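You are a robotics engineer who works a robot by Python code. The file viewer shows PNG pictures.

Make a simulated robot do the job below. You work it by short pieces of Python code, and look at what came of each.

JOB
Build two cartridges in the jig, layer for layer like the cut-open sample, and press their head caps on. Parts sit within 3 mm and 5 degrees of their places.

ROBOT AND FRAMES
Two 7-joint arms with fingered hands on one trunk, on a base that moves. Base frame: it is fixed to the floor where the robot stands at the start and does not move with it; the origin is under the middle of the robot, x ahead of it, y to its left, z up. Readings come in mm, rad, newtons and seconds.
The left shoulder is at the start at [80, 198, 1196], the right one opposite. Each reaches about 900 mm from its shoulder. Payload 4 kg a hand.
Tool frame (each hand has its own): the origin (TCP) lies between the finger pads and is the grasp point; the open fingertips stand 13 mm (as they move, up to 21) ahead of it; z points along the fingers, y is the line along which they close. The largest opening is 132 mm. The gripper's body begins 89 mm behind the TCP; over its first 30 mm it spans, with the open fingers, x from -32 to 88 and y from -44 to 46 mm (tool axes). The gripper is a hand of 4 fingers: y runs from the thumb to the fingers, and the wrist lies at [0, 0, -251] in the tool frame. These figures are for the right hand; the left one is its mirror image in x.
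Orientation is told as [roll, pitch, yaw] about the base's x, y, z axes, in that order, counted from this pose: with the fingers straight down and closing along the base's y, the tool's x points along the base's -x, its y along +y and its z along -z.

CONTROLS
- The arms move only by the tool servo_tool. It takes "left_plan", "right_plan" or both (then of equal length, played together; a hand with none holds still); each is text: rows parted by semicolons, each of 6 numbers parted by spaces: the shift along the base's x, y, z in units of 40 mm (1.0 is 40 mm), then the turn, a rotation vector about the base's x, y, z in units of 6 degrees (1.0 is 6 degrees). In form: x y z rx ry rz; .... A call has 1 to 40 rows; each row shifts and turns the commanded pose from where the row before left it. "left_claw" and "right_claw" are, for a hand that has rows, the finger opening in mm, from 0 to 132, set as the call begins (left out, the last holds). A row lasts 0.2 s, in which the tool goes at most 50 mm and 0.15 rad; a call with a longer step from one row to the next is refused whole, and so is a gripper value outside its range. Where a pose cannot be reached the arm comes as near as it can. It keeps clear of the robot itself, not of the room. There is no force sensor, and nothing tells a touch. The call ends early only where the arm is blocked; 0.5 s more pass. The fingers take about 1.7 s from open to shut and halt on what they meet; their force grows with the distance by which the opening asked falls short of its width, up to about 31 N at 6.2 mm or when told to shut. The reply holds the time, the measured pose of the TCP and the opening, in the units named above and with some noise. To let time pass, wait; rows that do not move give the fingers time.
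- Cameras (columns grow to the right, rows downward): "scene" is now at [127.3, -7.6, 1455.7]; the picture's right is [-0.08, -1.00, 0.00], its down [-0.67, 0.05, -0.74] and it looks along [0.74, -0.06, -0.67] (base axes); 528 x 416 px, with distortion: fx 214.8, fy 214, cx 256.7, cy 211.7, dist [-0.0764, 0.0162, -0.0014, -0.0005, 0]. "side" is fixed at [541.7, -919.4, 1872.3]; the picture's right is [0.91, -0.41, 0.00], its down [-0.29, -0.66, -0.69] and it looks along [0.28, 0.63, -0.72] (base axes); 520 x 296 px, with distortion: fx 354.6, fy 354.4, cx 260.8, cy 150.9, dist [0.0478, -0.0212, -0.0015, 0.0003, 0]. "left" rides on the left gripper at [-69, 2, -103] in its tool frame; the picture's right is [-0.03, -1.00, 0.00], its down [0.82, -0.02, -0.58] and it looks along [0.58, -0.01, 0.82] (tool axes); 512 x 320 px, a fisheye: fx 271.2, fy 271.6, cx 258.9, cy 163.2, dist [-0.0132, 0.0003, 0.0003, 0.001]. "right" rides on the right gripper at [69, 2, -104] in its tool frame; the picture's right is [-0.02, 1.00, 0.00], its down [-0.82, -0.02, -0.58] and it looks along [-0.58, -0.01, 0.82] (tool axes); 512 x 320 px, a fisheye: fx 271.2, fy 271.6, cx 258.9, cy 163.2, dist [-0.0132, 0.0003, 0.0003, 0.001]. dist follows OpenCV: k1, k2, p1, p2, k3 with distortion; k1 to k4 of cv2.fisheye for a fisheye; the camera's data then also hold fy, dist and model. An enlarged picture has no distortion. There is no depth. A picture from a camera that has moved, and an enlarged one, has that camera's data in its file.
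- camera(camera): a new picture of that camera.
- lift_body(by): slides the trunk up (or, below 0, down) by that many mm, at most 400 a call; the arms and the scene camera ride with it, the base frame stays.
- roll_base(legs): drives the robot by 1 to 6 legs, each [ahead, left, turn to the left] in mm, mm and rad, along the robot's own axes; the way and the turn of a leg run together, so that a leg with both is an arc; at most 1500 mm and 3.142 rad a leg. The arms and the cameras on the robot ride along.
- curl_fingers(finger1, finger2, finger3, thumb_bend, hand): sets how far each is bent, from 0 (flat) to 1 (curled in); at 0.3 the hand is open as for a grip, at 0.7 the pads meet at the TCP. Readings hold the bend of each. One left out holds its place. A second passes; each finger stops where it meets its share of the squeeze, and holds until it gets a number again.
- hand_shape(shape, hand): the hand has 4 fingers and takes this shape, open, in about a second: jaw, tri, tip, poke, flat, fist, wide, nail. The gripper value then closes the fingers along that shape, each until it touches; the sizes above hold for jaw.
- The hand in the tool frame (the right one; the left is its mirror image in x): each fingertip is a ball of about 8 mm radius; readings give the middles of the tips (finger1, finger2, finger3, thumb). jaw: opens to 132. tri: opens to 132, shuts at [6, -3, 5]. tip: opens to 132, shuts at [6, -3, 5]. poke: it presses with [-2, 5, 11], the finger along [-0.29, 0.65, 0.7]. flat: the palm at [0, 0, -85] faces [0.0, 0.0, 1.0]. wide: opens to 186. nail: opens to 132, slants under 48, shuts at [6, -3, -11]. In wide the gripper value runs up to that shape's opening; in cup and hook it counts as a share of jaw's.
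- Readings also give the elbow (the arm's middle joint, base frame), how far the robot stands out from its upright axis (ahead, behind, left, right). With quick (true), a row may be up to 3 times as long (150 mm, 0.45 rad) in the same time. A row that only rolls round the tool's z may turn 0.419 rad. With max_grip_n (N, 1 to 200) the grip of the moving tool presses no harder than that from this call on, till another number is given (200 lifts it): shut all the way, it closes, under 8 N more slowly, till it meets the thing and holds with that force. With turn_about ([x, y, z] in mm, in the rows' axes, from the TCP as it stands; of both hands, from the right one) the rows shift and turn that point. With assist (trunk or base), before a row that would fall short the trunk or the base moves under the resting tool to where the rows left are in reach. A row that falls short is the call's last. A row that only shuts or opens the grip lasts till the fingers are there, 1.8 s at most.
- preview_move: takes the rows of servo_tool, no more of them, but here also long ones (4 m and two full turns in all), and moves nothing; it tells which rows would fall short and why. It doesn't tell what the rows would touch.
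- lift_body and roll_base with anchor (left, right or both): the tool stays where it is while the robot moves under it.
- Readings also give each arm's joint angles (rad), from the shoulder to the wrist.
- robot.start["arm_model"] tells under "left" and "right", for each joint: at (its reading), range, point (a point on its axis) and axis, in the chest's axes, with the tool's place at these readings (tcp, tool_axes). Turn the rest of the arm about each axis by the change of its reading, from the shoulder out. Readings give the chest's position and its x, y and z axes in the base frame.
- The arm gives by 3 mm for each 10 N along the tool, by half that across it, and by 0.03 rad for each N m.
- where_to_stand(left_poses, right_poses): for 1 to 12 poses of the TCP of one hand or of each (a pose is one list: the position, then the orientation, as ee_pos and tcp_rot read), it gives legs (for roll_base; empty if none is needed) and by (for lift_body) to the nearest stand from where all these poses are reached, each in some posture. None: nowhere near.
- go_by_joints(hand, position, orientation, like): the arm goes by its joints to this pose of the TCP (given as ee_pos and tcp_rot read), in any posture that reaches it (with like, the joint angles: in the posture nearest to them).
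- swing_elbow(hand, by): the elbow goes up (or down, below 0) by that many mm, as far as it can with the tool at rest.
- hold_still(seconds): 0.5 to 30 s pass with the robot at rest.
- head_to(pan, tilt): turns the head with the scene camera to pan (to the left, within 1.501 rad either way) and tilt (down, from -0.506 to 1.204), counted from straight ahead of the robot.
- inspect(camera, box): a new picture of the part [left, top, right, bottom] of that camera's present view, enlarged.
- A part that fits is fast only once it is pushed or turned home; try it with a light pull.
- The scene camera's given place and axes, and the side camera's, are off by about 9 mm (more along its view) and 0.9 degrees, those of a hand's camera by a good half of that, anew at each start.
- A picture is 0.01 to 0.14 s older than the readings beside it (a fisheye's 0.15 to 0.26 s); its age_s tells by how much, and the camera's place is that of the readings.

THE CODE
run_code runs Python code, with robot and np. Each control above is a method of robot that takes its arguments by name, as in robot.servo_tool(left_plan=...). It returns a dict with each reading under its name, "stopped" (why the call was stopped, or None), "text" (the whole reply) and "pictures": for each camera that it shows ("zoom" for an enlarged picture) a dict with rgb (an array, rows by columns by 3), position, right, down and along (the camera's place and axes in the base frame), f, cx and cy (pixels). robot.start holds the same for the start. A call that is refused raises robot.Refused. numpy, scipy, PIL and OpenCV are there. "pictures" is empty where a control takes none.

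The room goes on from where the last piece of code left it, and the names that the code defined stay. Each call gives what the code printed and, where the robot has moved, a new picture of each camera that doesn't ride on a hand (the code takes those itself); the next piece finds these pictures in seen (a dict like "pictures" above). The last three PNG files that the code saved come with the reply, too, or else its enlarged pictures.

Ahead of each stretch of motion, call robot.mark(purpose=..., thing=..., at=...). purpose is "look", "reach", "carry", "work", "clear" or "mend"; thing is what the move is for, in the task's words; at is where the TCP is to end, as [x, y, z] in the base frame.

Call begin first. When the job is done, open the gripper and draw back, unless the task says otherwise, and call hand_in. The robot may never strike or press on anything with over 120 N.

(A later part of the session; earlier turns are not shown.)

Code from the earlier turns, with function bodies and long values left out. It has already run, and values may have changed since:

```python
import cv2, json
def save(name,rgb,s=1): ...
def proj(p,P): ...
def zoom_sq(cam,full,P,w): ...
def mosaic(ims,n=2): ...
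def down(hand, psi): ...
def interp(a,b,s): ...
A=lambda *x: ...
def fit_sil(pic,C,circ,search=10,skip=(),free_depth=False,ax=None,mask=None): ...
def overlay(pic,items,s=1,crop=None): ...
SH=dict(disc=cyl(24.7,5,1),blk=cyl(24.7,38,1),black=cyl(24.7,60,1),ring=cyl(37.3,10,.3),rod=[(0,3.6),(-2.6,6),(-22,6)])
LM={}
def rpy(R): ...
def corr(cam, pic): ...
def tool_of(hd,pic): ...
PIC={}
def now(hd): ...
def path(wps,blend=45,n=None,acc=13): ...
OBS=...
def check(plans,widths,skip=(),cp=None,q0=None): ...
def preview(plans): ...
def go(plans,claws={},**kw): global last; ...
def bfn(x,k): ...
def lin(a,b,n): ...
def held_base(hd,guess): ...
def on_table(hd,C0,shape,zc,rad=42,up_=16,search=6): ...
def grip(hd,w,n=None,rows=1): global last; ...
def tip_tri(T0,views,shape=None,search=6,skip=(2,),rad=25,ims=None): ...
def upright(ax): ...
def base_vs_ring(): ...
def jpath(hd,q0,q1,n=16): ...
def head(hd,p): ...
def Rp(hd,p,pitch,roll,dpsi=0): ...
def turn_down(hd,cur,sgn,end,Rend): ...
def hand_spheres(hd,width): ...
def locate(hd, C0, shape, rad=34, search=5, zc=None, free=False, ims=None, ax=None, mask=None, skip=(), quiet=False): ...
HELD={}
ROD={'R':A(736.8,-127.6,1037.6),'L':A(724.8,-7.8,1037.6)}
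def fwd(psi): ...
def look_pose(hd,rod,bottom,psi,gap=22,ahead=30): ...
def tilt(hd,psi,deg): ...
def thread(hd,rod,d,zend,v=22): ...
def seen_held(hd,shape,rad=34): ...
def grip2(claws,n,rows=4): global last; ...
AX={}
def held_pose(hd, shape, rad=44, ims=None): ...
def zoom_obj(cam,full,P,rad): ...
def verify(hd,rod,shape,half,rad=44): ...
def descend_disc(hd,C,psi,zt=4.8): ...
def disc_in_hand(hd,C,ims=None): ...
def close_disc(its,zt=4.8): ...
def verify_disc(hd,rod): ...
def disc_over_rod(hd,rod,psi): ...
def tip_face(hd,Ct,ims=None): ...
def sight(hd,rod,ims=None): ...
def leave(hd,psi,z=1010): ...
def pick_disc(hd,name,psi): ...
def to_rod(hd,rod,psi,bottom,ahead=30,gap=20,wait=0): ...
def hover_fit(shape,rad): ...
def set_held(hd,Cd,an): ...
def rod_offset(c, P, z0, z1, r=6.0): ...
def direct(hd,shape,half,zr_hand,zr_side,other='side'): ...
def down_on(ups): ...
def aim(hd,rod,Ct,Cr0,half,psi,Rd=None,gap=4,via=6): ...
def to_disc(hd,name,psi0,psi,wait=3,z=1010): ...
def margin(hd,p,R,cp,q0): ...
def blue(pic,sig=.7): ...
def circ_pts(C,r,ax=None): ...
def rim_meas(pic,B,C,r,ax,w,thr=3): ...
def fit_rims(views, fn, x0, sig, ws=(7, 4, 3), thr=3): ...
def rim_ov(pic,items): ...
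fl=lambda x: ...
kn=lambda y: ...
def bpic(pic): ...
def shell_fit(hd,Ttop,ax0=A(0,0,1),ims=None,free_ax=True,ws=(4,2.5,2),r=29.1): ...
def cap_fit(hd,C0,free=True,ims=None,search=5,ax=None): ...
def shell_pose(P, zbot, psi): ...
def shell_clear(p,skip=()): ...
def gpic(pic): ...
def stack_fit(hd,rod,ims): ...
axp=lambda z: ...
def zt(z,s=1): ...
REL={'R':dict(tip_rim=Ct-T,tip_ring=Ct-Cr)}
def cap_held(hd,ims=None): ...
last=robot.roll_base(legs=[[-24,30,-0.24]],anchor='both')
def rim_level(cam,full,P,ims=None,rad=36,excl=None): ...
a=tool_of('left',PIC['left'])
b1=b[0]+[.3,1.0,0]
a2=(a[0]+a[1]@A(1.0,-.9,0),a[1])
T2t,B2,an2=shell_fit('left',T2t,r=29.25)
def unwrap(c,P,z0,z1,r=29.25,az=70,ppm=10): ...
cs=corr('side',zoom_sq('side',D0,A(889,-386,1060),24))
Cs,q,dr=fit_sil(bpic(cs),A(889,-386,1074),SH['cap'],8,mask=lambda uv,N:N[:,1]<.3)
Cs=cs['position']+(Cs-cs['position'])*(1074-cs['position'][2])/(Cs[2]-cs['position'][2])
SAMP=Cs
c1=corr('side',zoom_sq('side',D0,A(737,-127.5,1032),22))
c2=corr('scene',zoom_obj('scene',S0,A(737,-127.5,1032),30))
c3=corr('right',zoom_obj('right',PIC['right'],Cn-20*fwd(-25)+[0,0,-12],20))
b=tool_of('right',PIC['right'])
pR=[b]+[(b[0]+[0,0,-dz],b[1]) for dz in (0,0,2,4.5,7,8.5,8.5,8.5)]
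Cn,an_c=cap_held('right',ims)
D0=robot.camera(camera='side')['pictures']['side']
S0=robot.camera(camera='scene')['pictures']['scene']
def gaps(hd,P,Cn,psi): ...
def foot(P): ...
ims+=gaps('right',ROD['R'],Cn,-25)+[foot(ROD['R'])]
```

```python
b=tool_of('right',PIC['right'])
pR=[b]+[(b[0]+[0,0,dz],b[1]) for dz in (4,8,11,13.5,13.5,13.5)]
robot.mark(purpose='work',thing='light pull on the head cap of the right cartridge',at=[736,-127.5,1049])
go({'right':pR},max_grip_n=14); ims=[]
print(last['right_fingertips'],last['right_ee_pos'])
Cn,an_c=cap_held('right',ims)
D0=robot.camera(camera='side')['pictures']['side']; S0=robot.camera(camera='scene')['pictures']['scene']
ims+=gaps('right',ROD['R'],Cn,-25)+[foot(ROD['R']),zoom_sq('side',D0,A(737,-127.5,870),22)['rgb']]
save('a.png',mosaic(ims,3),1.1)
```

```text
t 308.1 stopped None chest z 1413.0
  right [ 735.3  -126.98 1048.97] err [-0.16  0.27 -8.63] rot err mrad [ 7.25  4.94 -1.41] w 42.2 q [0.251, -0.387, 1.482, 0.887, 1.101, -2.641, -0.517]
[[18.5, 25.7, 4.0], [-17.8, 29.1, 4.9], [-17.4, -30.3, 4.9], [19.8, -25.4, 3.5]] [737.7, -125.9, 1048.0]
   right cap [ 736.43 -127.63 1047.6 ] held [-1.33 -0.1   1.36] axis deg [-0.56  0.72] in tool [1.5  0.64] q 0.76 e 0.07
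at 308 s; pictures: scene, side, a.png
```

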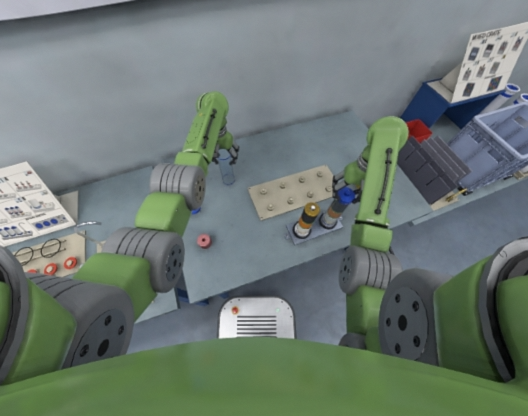

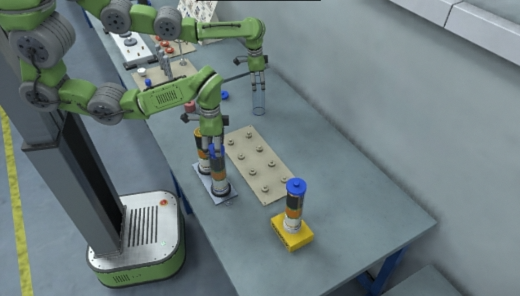

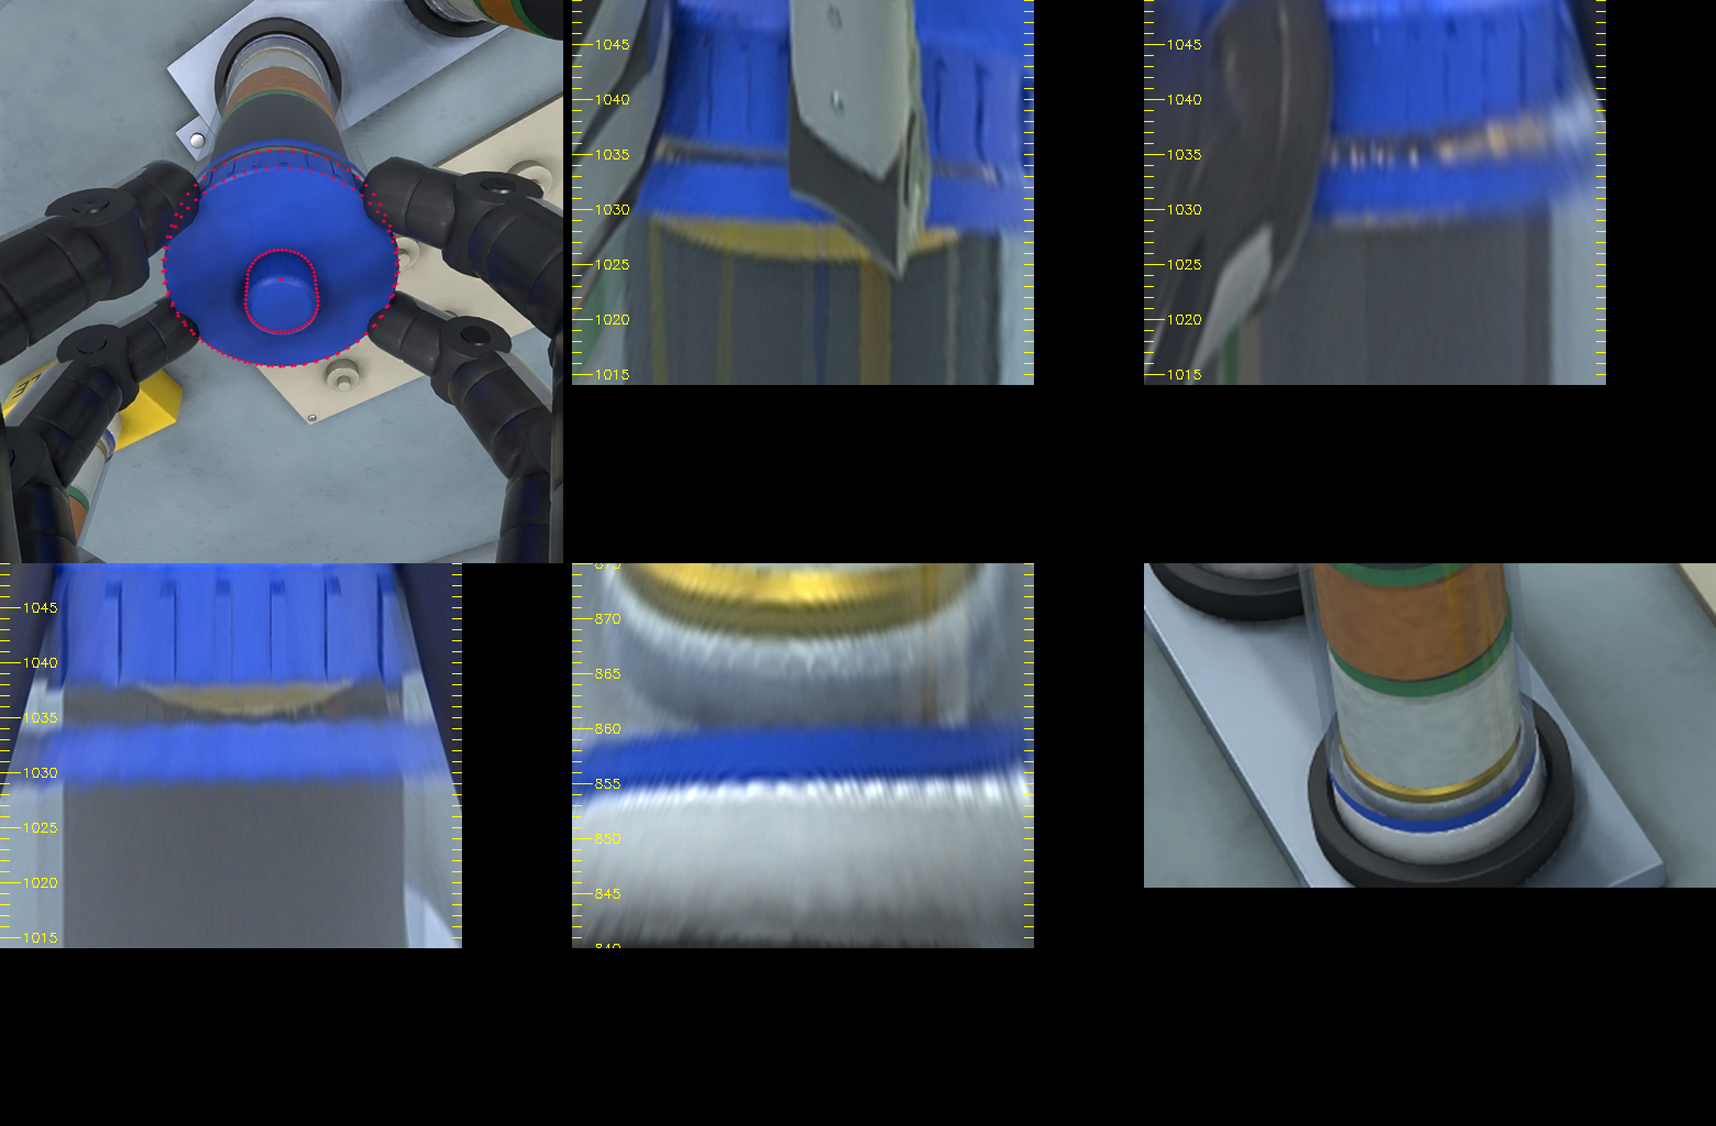

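```python
b=tool_of('right',PIC['right'])
robot.mark(purpose='clear',thing='right cartridge',at=[736,-127.5,1045])
go({'right':[b,(b[0]+[0,0,-2],b[1]),(b[0]+[0,0,-3.8],b[1])]})
grip('right',64)
b=now('right'); t,R=now('left')
T2t,B2,an2=shell_fit('left',T2t,r=29.25)
HELD['left']=R.T@(T2t-t); AX['left']=R.T@an2; print(HELD['left'],AX['left'])
OBS['stackR']=(736.8,-127.6,30,1044); OBS['rodR']=(736.8,-127.6,9,1056)
a=(t,R); e=shell_pose(ROD['L'],1037.6+9,-58)
pL=path([a,(t+[0,0,30],R,16,15),(A(930,150,1150),interp(a,e,.4)[1],42,70),(A(775,28,e[0][2]+6),e[1],38,35),e+(22,)],blend=50)
pR=path([b,(A(*b[0][:2],1084),b[1],26,18),(A(715,-330,1095),down('right',-45),38)])
pl={'left':pL+[pL[-1]]*2,'right':pR}
shell_clear(pL,('t2',)); check(pl,{'right':64},skip=('t2','stackR')); preview(pl)
e2=shell_pose(ROD['L'],855,-58); pf={'left':pL+path([e,e2+(30,)])[1:],'right':pR}
check(pf,{},skip=('t2','stackL','rodL')); preview(pf)
```

```text
t 308.9 stopped None chest z 1411.9
  right [ 734.71 -127.13 1046.96] err [-0.59 -0.16  1.79] rot err mrad [ 1.41 -0.6   1.61] w 42.2 q [0.253, -0.384, 1.468, 0.894, 1.093, -2.63, -0.525]
grip right dt 1.5 w 64.0 [[18.3, 39.8, 4.7], [-18.4, 40.0, 5.1], [-18.0, -40.6, 4.8], [19.2, -39.8, 5.1]] None
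  shell top [1047.39  230.94  998.44] bottom [1047.55  231.17  825.84] axis deg [-0.05 -0.08] in tool [  2.75   0.17 -26.36] e 0.11 [96, 85]
[  2.75   0.17 -26.36] [ 0.07  0.   -1.  ]
shell clear (np.float64(8.6), 'rodL', 16)
left 18 rows; ik err 0.0 clear (143, 'rodL', 6, 'row', 15) q [-0.84  0.35  1.5   0.21  1.09 -2.63 -0.42]
right 9 rows; ik err 0.0 clear (15, 'rodR', 18, 'row', 3) q [ 0.63  0.27  1.15  0.56  1.07 -2.6  -0.59]
arm to arm 99 row 16
every row is in reach
left 25 rows; ik err 0.0 clear (52, 'stackR', 19, 'row', 23) q [-0.84  0.12  1.1   0.58  0.74 -2.14 -0.77]
right 9 rows; ik err 0.0 clear (3, 'stackR', 0, 'row', 0) q [ 0.63  0.27  1.15  0.56  1.07 -2.6  -0.59]
arm to arm 97 row 24
every row is in reach
at 310 s; pictures: scene, side, 1192_zoom.png, 1193_zoom.png
```

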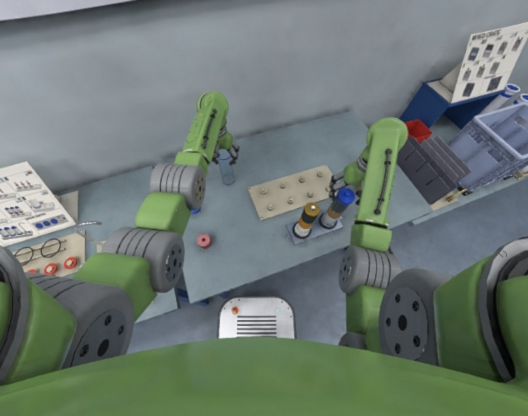

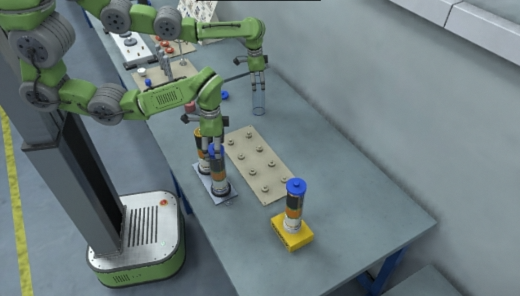

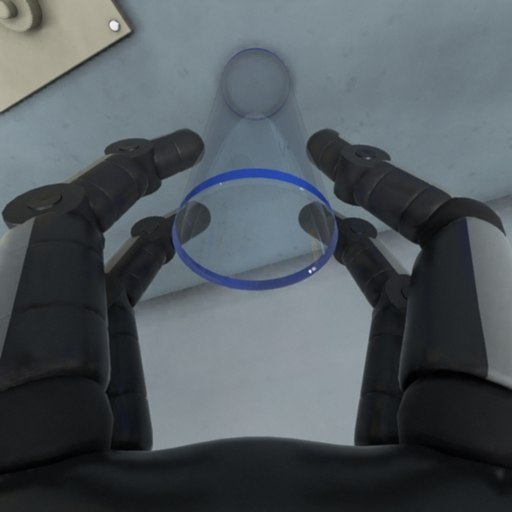

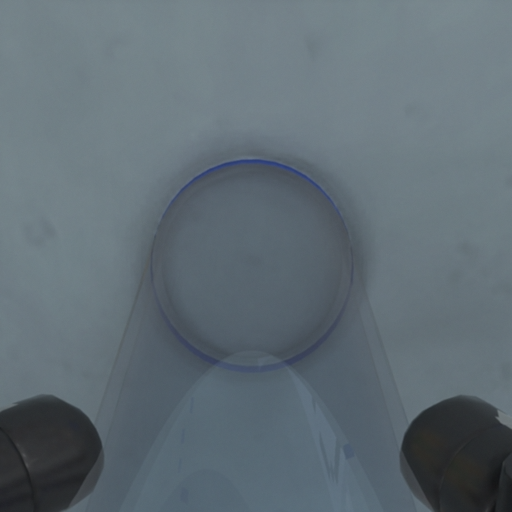

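```python
pR=path([b,(A(*b[0][:2],1084),b[1],26,18),(A(715,-260,1085),down('right',-40),38,60),(A(680,-400,1000),down('right',-52),38)])
pl={'left':pL+[pL[-1]]*2,'right':pR}
check(pl,{'right':64},skip=('t2','stackR'))
if preview(pl):
    robot.mark(purpose='carry',thing='clear shell to the left stack',at=[float(v) for v in e[0]])
    go(pl); OBS.pop('t2',None)
    t,R=tool_of('left',PIC['left']); ims=[]
    T,B,an=shell_fit('left',t+R@HELD['left'],R@AX['left'],ims=ims,r=29.25)
    G,Ct,Cr=stack_fit('left','L',ims)
    print('gold-bottom',(G-B)[:2],'tip-bottom',(Ct-B)[:2],'ring-bottom',(Cr-B)[:2])
    D0=robot.camera(camera='side')['pictures']['side']
    cs=corr('side',zoom_sq('side',D0,A(725,-8,1035),24))
    x,e_,n=fit_rims([(cs,0)],lambda x,k:(B+A(x[0],x[1],0),29.25,None),[0,0],np.array([3,3]),ws=(4,2.5,2),thr=2); Bs=B+A(*x,0)
    C,q,dr=fit_sil(gpic(cs),A(725,-8,1020.3),SH['disc'],4); Gs=cs['position']+(C-cs['position'])*(1020.3-cs['position'][2])/(C[2]-cs['position'][2])
    print('side: bottom',Bs,n,'gold',Gs,q,dr,'diff',(Gs-Bs)[:2])
    cs2=dict(cs); cs2['rgb']=rim_ov(cs,[(Bs,29.25,None)]); ims.append(overlay(cs2,[(Gs,SH['disc'])]))
    ims.append(zoom_sq('side',D0,A(737,-127.5,1030),22)['rgb'])
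    save('a.png',mosaic(ims,3))
```

```text
left 18 rows; ik err 0.0 clear (143, 'rodL', 6, 'row', 15) q [-0.84  0.35  1.5   0.21  1.09 -2.63 -0.42]
right 12 rows; ik err 0.0 clear (14, 'rodR', 18, 'row', 3) q [ 0.76  0.44  0.72  0.61  0.78 -2.21 -0.88]
arm to arm 127 row 16
every row is in reach
t 314.4 stopped None chest z 1419.7
  left [ 725.51   -7.97 1193.78] err [ 1.09 -1.01 -0.94] rot err mrad [1.14 4.18 1.66] w 43.8 q [-0.831, 0.318, 1.487, 0.258, 1.105, -2.646, -0.407]
  right [ 679.14 -401.41  999.06] err [-0.86 -1.41 -0.94] rot err mrad [ 4.01  3.   -1.45] w 64.2 q [0.761, 0.412, 0.805, 0.513, 0.745, -2.15, -0.918]
  shell top [ 725.97   -9.21 1220.26] bottom [ 725.06   -8.8  1047.66] axis deg [ 0.3  -0.14] in tool [  3.04   0.39 -26.33] e 0.11 [92, 84]
  gold [ 724.41   -8.11 1020.3 ] q 0.93 dr -0.02 free [ 724.44   -8.16 1020.12]
   left level at [ 724.25   -8.36 1037.6 ] d [-0.55 -0.56  0.  ] q 1.00 dr 0.00 in tool [-10.64   0.53 155.82]
   left level at [725.11  -9.31 837.61] d [ 0.53 -1.23  0.  ] q 0.78 dr -0.33 in tool [-22.59  -0.65 355.46]
gold-bottom [-0.65  0.68] tip-bottom [-0.81  0.43] ring-bottom [ 0.05 -0.51]
side: bottom [ 724.2    -8.69 1047.66] [95] gold [ 723.88   -5.75 1020.3 ] 0.8357142857142857 0.1862778455938624 diff [-0.31  2.93]
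at 314 s; pictures: scene, side, a.png
```

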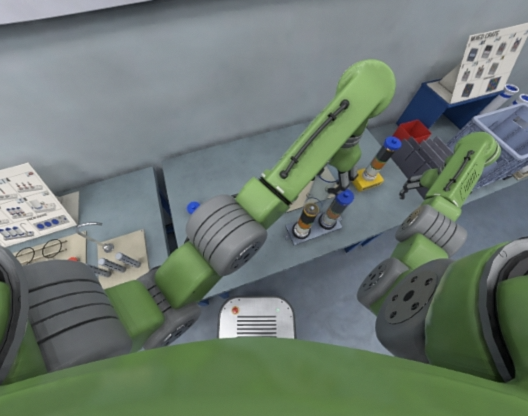

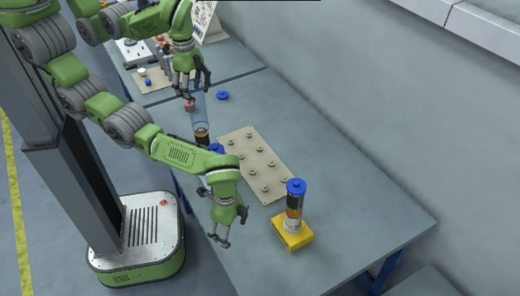

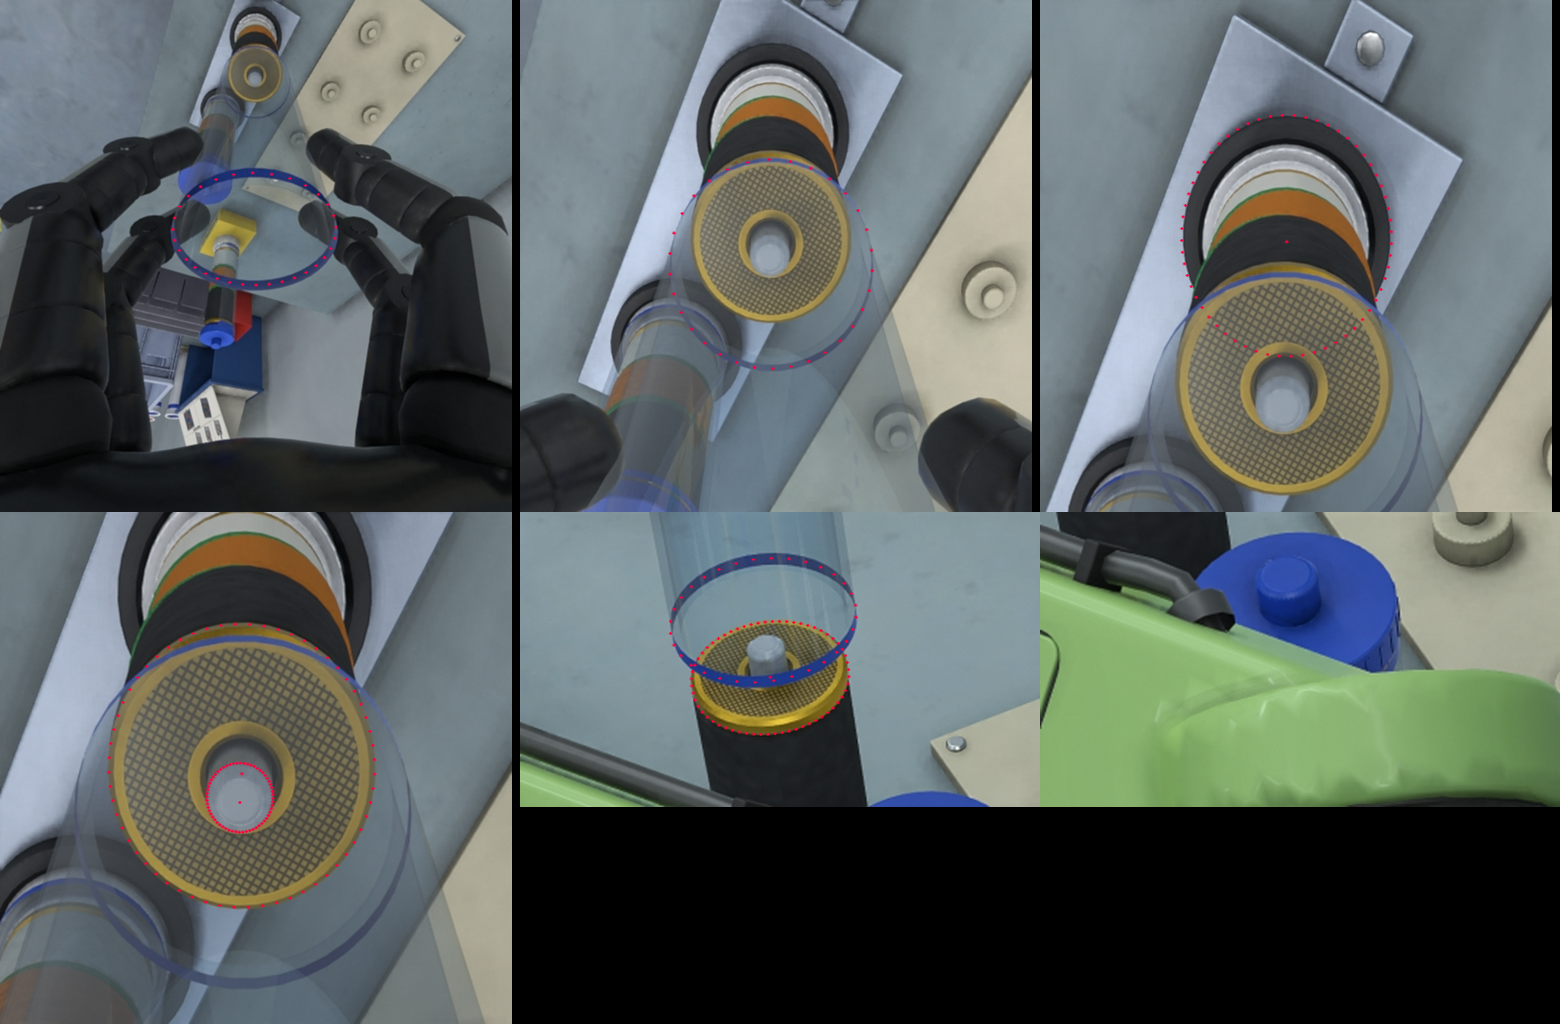

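```python
t,R=tool_of('left',PIC['left']); HELD['left']=R.T@(T-t); AX['left']=R.T@an
sa=(Ct-Cr)/np.linalg.norm(Ct-Cr); want=(sa+A(0,0,1)); want/=np.linalg.norm(want)
Rd=upright(want).T@upright(an)@R
Bt=R.T@(B-t); P0=B+A(-.8,1.15,0)
def zt(z,d=A(0,0,0)): return A(P0[0],P0[1],z+2)+d-Rd@Bt
pL=path([(t,R),(zt(1033),Rd,7,2),(zt(1012),Rd,6,2),(zt(946,A(.3,-.4,0)),Rd,18)])
pl={'left':pL+[pL[-1]]}
print([round((p[0]+p[1]@Bt)[2]-2) for p in pL])
if preview(pl):
    robot.mark(purpose='carry',thing='clear shell down over the left stack',at=[float(v) for v in pL[-1][0]])
    go(pl)
    t,R=tool_of('left',PIC['left']); ims=[]
    T,B,an=shell_fit('left',t+R@HELD['left'],R@AX['left'],ims=ims,r=29.25)
    G,Ct,Cr=stack_fit('left','L',ims)
    print('gold-axis',(G-axp(1020))[:2],'tip-axis',(Ct-axp(1037))[:2],'ring-bottom',(Cr-B)[:2],'ring-top',(Cr-T)[:2])
    save('a.png',mosaic(ims,2))
```

```text
[1046, 1039, 1033, 1027, 1021, 1015, 1006, 989, 971, 955, 946]
every row is in reach
t 317.4 stopped None chest z 1419.7
  left [ 723.79   -6.56 1094.85] err [-0.13 -0.03  0.73] rot err mrad [-1.85 -3.33 -1.08] w 43.8 q [-0.836, 0.133, 1.297, 0.525, 0.902, -2.395, -0.602]
  shell top [ 723.93   -7.56 1121.39] bottom [725.11  -8.49 948.8 ] axis deg [-0.39  0.31] in tool [  2.97   0.39 -26.39] e 0.04 [83, 42]
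  gold [ 725.22   -8.38 1020.3 ] q 0.91 dr 0.06 free [ 724.86   -7.86 1021.48]
   left level at [ 724.7   -8.1 1037.6] d [-0.1 -0.3  0. ] q 1.00 dr 0.02 in tool [-2.64  0.1  57.22]
   left level at [725.49  -8.79 837.61] d [ 0.9  -0.72  0.  ] q 0.73 dr -0.25 in tool [-17.09  -0.03 256.69]
gold-axis [ 0.6  -0.27] tip-axis [ 0.19 -0.09] ring-bottom [ 0.38 -0.31] ring-top [ 1.57 -1.23]
at 317 s; pictures: scene, side, a.png
```

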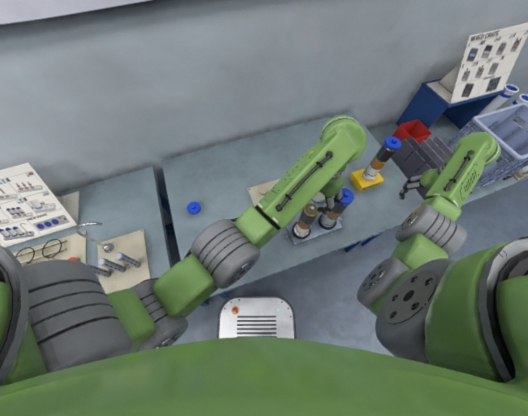

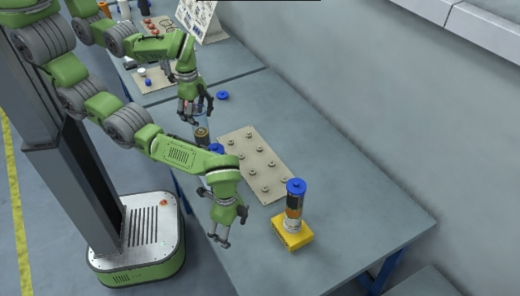

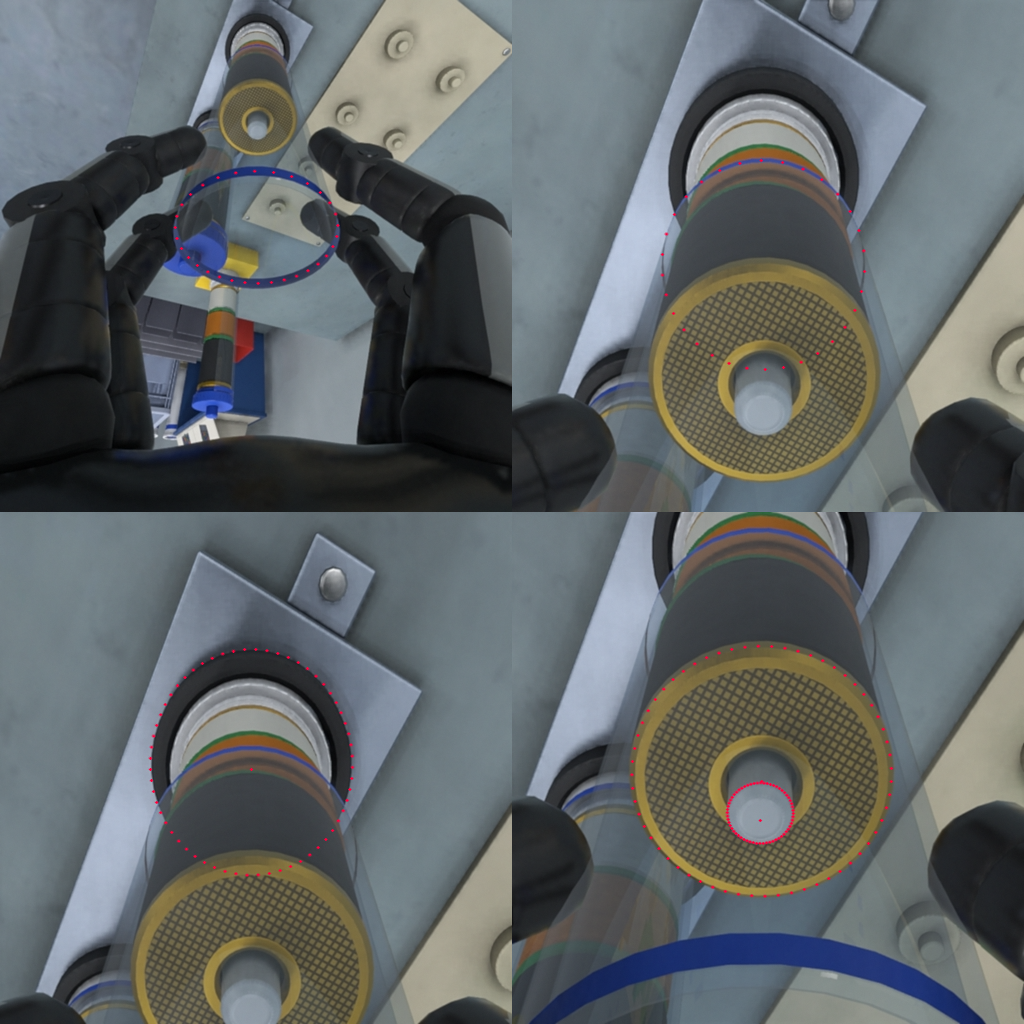

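```python
dxy=A(*(.5*(Cr-B)+.5*(.5*(Ct+G)-T))[:2],0); print(dxy)
zb=B[2]-2
def zt(z,s=1): return t+s*dxy+[0,0,z-zb]
pL=path([(t,R),(zt(872),R,20,3),(zt(855.0),R,6)])
pl={'left':pL+[pL[-1]]}
if np.linalg.norm(dxy)<2.5 and preview(pl):
    robot.mark(purpose='carry',thing='clear shell down onto the left base',at=[float(v) for v in pL[-1][0]])
    go(pl)
    t,R=tool_of('left',PIC['left']); ims=[]
    T,B,an=shell_fit('left',t+R@HELD['left'],R@AX['left'],ims=ims,r=29.25)
    Ct,it,q=locate('left',A(724.7,-8,1037.6),SH['rod'][:2]+[(-12,6)],rad=14,search=3,skip=(2,),free=True,ims=ims)
    print('tip-rim',Ct-T)
    save('a.png',mosaic(ims,3))
```

```text
[ 0.71 -0.49  0.  ]
every row is in reach
t 319.4 stopped None chest z 1419.7
  left [ 725.48   -7.04 1003.84] err [0.99 0.01 0.79] rot err mrad [0.83 3.77 0.95] w 43.8 q [-0.833, 0.106, 1.072, 0.62, 0.733, -2.131, -0.775]
  shell top [ 726.02   -8.16 1030.4 ] bottom [725.09  -8.36 857.8 ] axis deg [0.31 0.07] in tool [  3.21   0.19 -26.39] e 0.08 [95, 42]
   left free at [ 724.01   -7.77 1036.85] d [-0.69  0.23 -0.75] q 1.00 dr -0.00 in tool [  2.3    1.7  -32.93]
tip-rim [-2.    0.39  6.46]
at 319 s; pictures: scene, side, a.png
```

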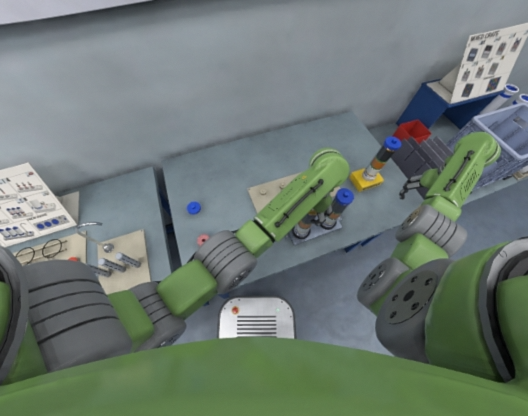

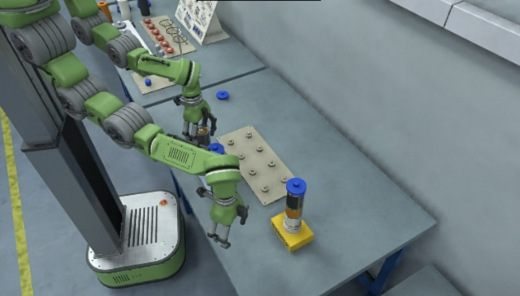

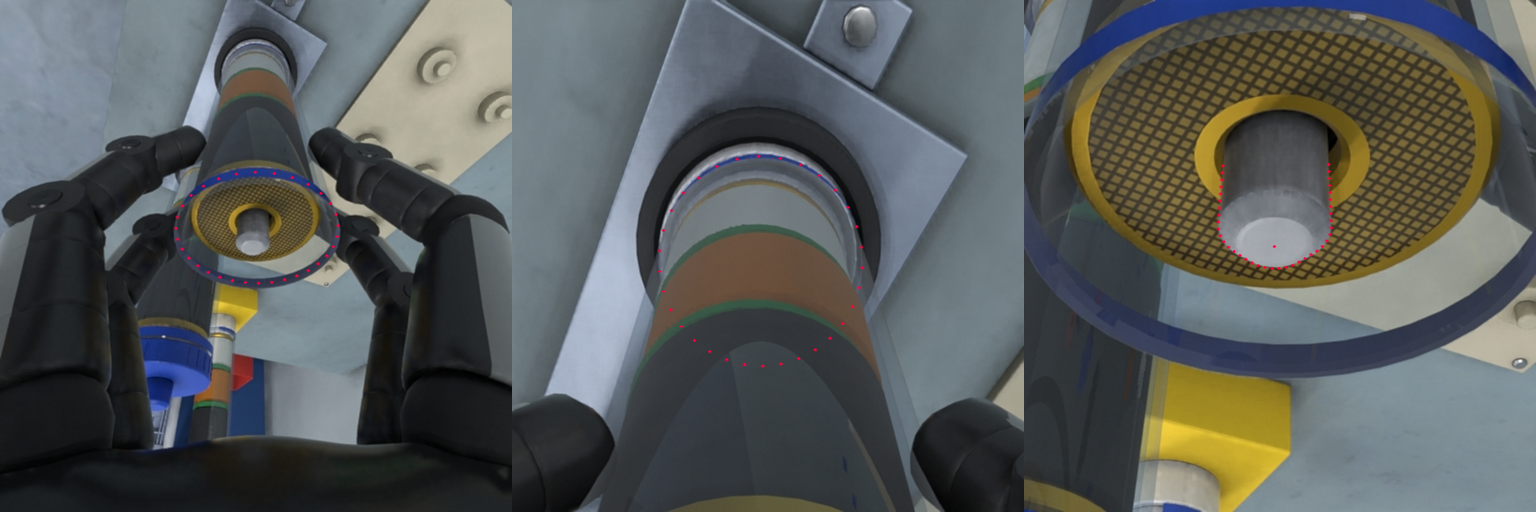

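```python
robot.mark(purpose='clear',thing='clear shell on the left cartridge',at=[724.3,-7,1002.3])
a=(t,R); a2=(t+[-1.2,.2,-1.6],R)
go({'left':[a,a2]})
grip('left',64)
t,R=now('left'); ims=[]
T,B,an=shell_fit('left',T,an,ims=ims,r=29.25)
Ct,it,q=locate('left',A(724.7,-8,1037.6),SH['rod'][:2]+[(-12,6)],rad=14,search=3,skip=(2,),free=True,ims=ims)
Cr,_,q2=locate('left',LM['ringL'][0],SH['ring'],rad=50,search=5)
print('tip-rim',Ct-T,'tip-ring',Ct-Cr); REL['L']=dict(tip_rim=Ct-T,tip_ring=Ct-Cr)
D0=robot.camera(camera='side')['pictures']['side']
c=corr('side',zoom_sq('side',D0,A(932,398,838),22)); C,q,dr=fit_sil(bpic(c),A(932,398,840),SH['cap'],12); C,q,dr=fit_sil(bpic(c),C,SH['cap'],3)
CAPL=c['position']+(C-c['position'])*(840-c['position'][2])/(C[2]-c['position'][2]); print('capL',CAPL,q,dr); ims.append(overlay(c,[(CAPL,SH['cap'])]))
save('a.png',mosaic(ims,2))
```

```text
t 319.9 stopped None chest z 1418.7
  left [ 725.46   -7.15 1003.08] err [ 1.18 -0.32  0.84] rot err mrad [-2.1  -2.56 -2.64] w 43.8 q [-0.834, 0.101, 1.073, 0.623, 0.73, -2.129, -0.775]
grip left dt 1.3 w 63.2 [[-17.9, 39.9, 5.4], [17.9, 39.4, 4.5], [19.1, -39.6, 5.5], [-19.0, -39.3, 5.5]] None
  shell top [ 725.52   -7.41 1030.93] bottom [725.44  -6.98 858.34] axis deg [ 0.03 -0.14] in tool [  4.11   0.4  -28.96] e 0.07 [94, 44]
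   left free at [ 724.4    -6.96 1039.44] d [-0.3   1.04  1.84] q 1.00 dr 0.09 in tool [  3.77   1.1  -37.52]
   left level at [725.26  -8.05 837.61] d [0.68 0.03 0.  ] q 0.68 dr -0.12 in tool [ -9.93   1.13 163.86]
tip-rim [-1.12  0.45  8.51] tip-ring [ -0.86   1.09 201.83]
capL [935.4  402.34 840.  ] 0.6785714285714286 0.27530273505994585
at 321 s; pictures: scene, side, a.png
```

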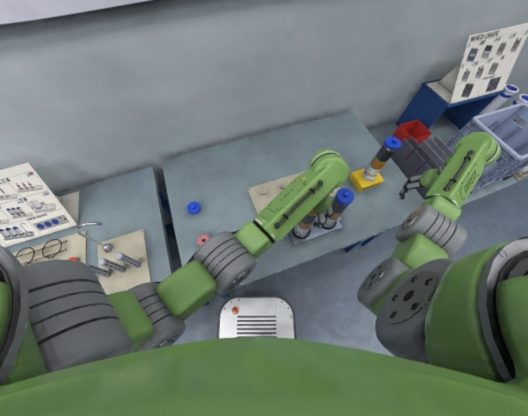

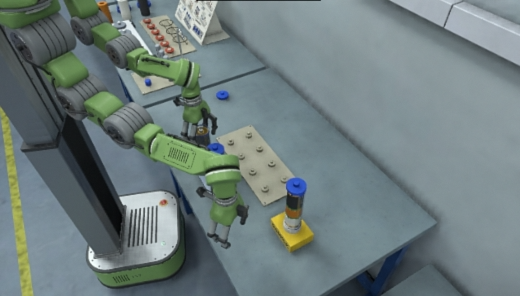

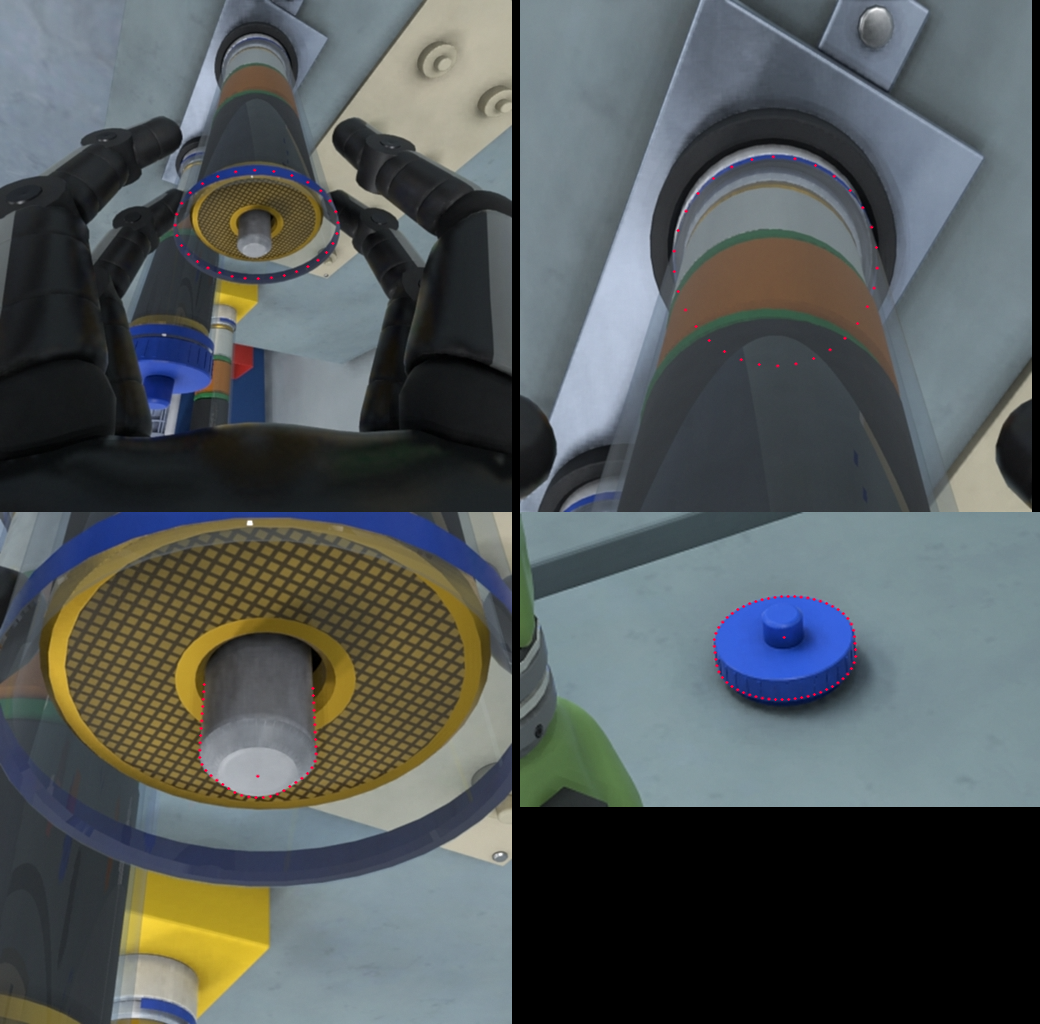

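```python
OBS['stackL']=(724.8,-7.8,30,1034)
a=(t,R); hc=(A(CAPL[0]-.5,CAPL[1]-1,888),down('left',-12))
pL=path([a,(A(*t[:2],1068),R,28,20),(A(775,100,1068),interp(a,hc,.3)[1],42,50),(A(925,385,935),interp(a,hc,.95)[1],44,45),hc+(28,)],blend=50)
pl={'left':pL+[pL[-1]]*2}
check(pl,{'left':66},skip=('stackL',))
if preview(pl):
    robot.mark(purpose='reach',thing='head cap for the left cartridge',at=[float(v) for v in hc[0]])
    go(pl); ims=[]
    Cc=cap_fit('left',CAPL,False,ims)
    t,R=tool_of('left',PIC['left']); HELD['left']=R.T@(Cc-t); AX['left']=R.T@A(0,0,1); cap_held('left',ims)
    save('a.png',mosaic(ims,2))
```

```text
left 19 rows; ik err 0.0 clear (16, 'rodL', 18, 'row', 4) q [ 0.15 -0.01  0.9   0.68  0.62 -1.91 -1.07]
arm to arm 128 row 0
every row is in reach
t 325.4 stopped None chest z 1417.8
  left [933.03 400.83 886.65] err [-1.87 -0.52 -1.35] rot err mrad [-0.97  2.34 -4.01] w 63.2 q [0.148, -0.021, 0.902, 0.698, 0.625, -1.922, -1.072]
  cap level [935.19 402.83 840.  ] dr 0.05 free [935.11 402.84 840.19] q 1.00 1.00 in tool [ 1.79 -2.48 46.65] [ 1.7  -2.48 46.46]
   left cap [935.15 402.88 839.94] held [ 1.73 -2.52 46.71] axis deg [-0.24  0.49] in tool [-0.46 -0.35] q 0.99 e 0.06
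at 325 s; pictures: scene, side, a.png
```

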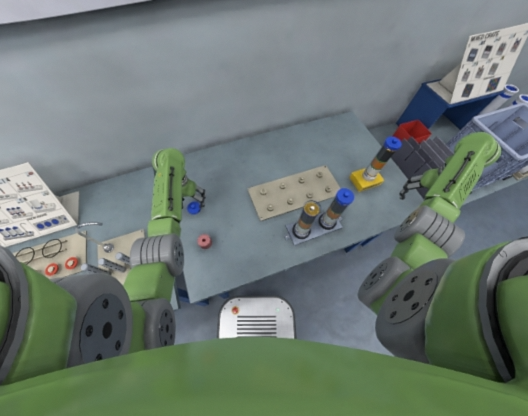

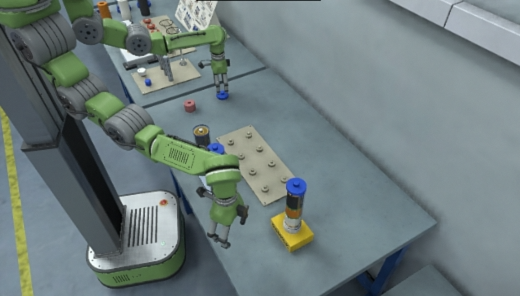

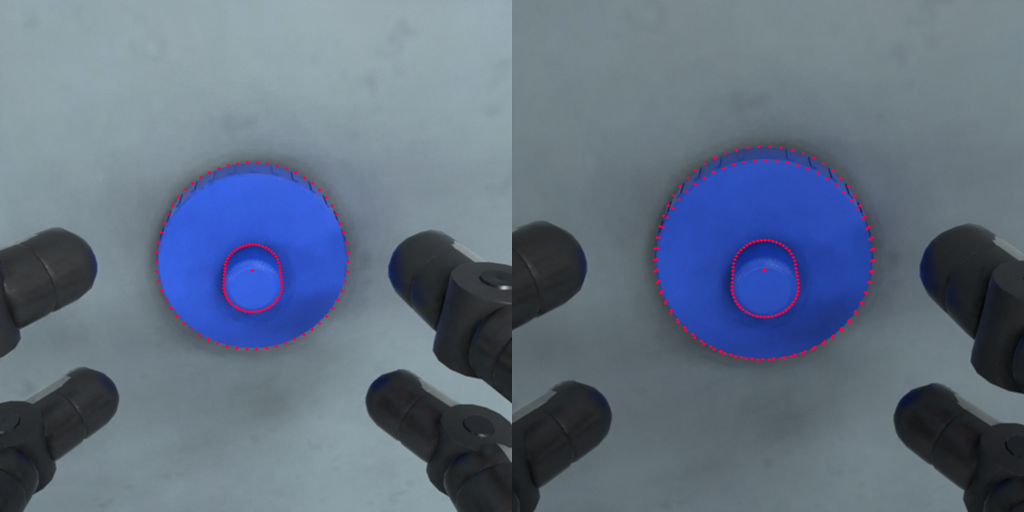

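```python
a=(t,R); gl=(A(Cc[0],Cc[1],840.3),down('left',-12))
pL=path([a,(A(Cc[0],Cc[1],862),gl[1],18,6),gl+(10,)])
robot.mark(purpose='reach',thing='head cap for the left cartridge',at=[float(v) for v in gl[0]])
go({'left':pL+[pL[-1]]}); ims=[]
Cc=cap_fit('left',Cc,True,ims); t,R=tool_of('left',PIC['left']); it=R.T@(Cc-t)
if np.linalg.norm(it[:2])<3 and abs(it[2])<3:
    a2=(t+R@A(it[0],it[1],it[2]-.2)*.9,R)
    go({'left':[(t,R)]+[a2]*5},{'left':30},max_grip_n=10); print(last['left_fingertips'])
    t,R=tool_of('left',PIC['left']); HELD['left']=A(0,0,.2); Cn,an_c=cap_held('left',ims)
save('a.png',mosaic(ims,2))
```

```text
t 327.0 stopped None chest z 1417.8
  left [934.54 404.47 839.06] err [-0.66  1.64 -1.24] rot err mrad [-3.15 -7.57  2.88] w 63.2 q [0.155, 0.049, 0.756, 0.656, 0.545, -1.749, -1.152]
  cap level [934.12 403.02 840.  ] dr 0.03 free [934.4  402.96 839.61] q 1.00 1.00 in tool [-0.1   1.51 -0.94] [ 0.18  1.51 -0.55]
t 328.4 stopped None chest z 1417.8
  left [936.05 401.45 839.53] err [ 1.64 -1.66 -0.2 ] rot err mrad [-0.42  1.88  0.33] w 42.1 q [0.152, 0.052, 0.756, 0.653, 0.545, -1.751, -1.148]
[[-17.7, 29.0, 5.5], [17.6, 29.1, 4.0], [18.9, -29.0, 4.8], [-19.0, -28.2, 5.3]]
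   left cap [935.26 401.2  839.68] held [-0.72  0.41 -0.15] axis deg [-1.26  0.2 ] in tool [-0.92  0.2 ] q 0.79 e 0.06
at 328 s; pictures: scene, side, a.png
```

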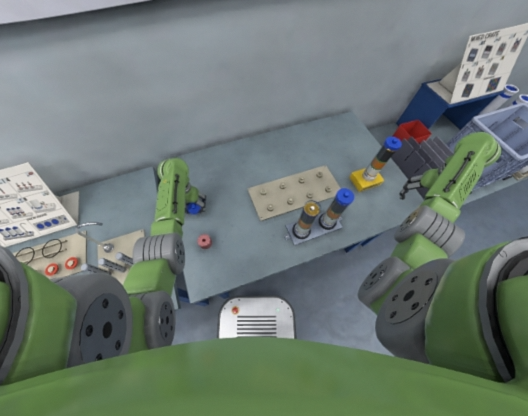

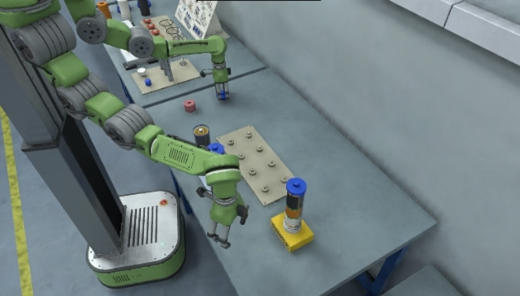

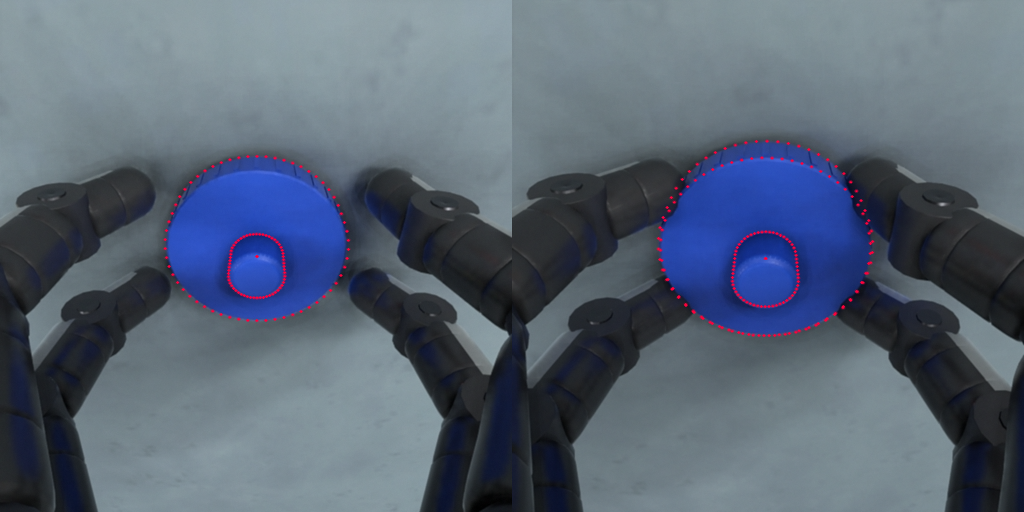

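```python
t,R=tool_of('left',PIC['left']); HELD['left']=R.T@(Cn-t); AX['left']=R.T@A(0,0,1); BIAS=R.T@an_c-AX['left']
a=(t,R); R0=down('left',-50); Rd=upright(R0@AX['left'])@R0
ec=(A(724.8,-7.6,1060.5)-Rd@HELD['left'],Rd)
pL=path([a,(t+[0,0,30],R,16,15),(A(830,190,1055),interp(a,ec,.5)[1],44,80),(A(745,30,1072),ec[1],36,25),ec+(18,)],blend=50)
pl={'left':pL+[pL[-1]]*2}
check(pl,{},skip=('capL',))
RIML=A(725,-7.8,1029.6)
if preview(pl):
    robot.mark(purpose='carry',thing='head cap to the left cartridge',at=[float(v) for v in ec[0]])
    go(pl); ims=[]
    Cn,an_c=cap_held('left',ims)
    Cm=rim_level('left',PIC['left'],RIML,ims,excl=Cn)
    Cr,_,q2=locate('left',LM['ringL'][0],SH['ring'],rad=50,search=5,ims=ims)
    print('rim-cap',(Cm-Cn),'ring-cap',Cr-Cn)
    D0=robot.camera(camera='side')['pictures']['side']; S0=robot.camera(camera='scene')['pictures']['scene']
    ims+=[zoom_sq('side',D0,A(725,-8,1040),22)['rgb'],zoom_obj('scene',S0,A(725,-8,1040),30)['rgb']]
    save('a.png',mosaic(ims,3))
```

```text
left 19 rows; ik err 0.0 clear (12, 'stackL', 6, 'row', 17) q [-0.83  0.23  1.18  0.44  0.86 -2.33 -0.51]
arm to arm 137 row 17
every row is in reach
t 332.5 stopped None chest z 1419.1
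  left [ 727.36   -7.96 1063.13] err [ 1.79 -0.07  2.78] rot err mrad [5.43 2.63 2.96] w 41.7 q [-0.829, 0.218, 1.171, 0.473, 0.883, -2.361, -0.489]
   left cap [ 727.13   -8.38 1061.43] held [0.17 0.45 1.7 ] axis deg [-1.1   1.92] in tool [-2.15 -0.35] q 0.66 e 0.08
  rim left [ 725.84   -8.8  1029.6 ] e 0.01 [33]
   left level at [724.72 -10.59 837.61] d [ 0.13 -2.51  0.  ] q 0.74 dr -0.20 in tool [  0.2    3.52 225.52]
rim-cap [ -1.29  -0.41 -31.83] ring-cap [  -2.41   -2.2  -223.83]
at 333 s; pictures: scene, side, a.png
```

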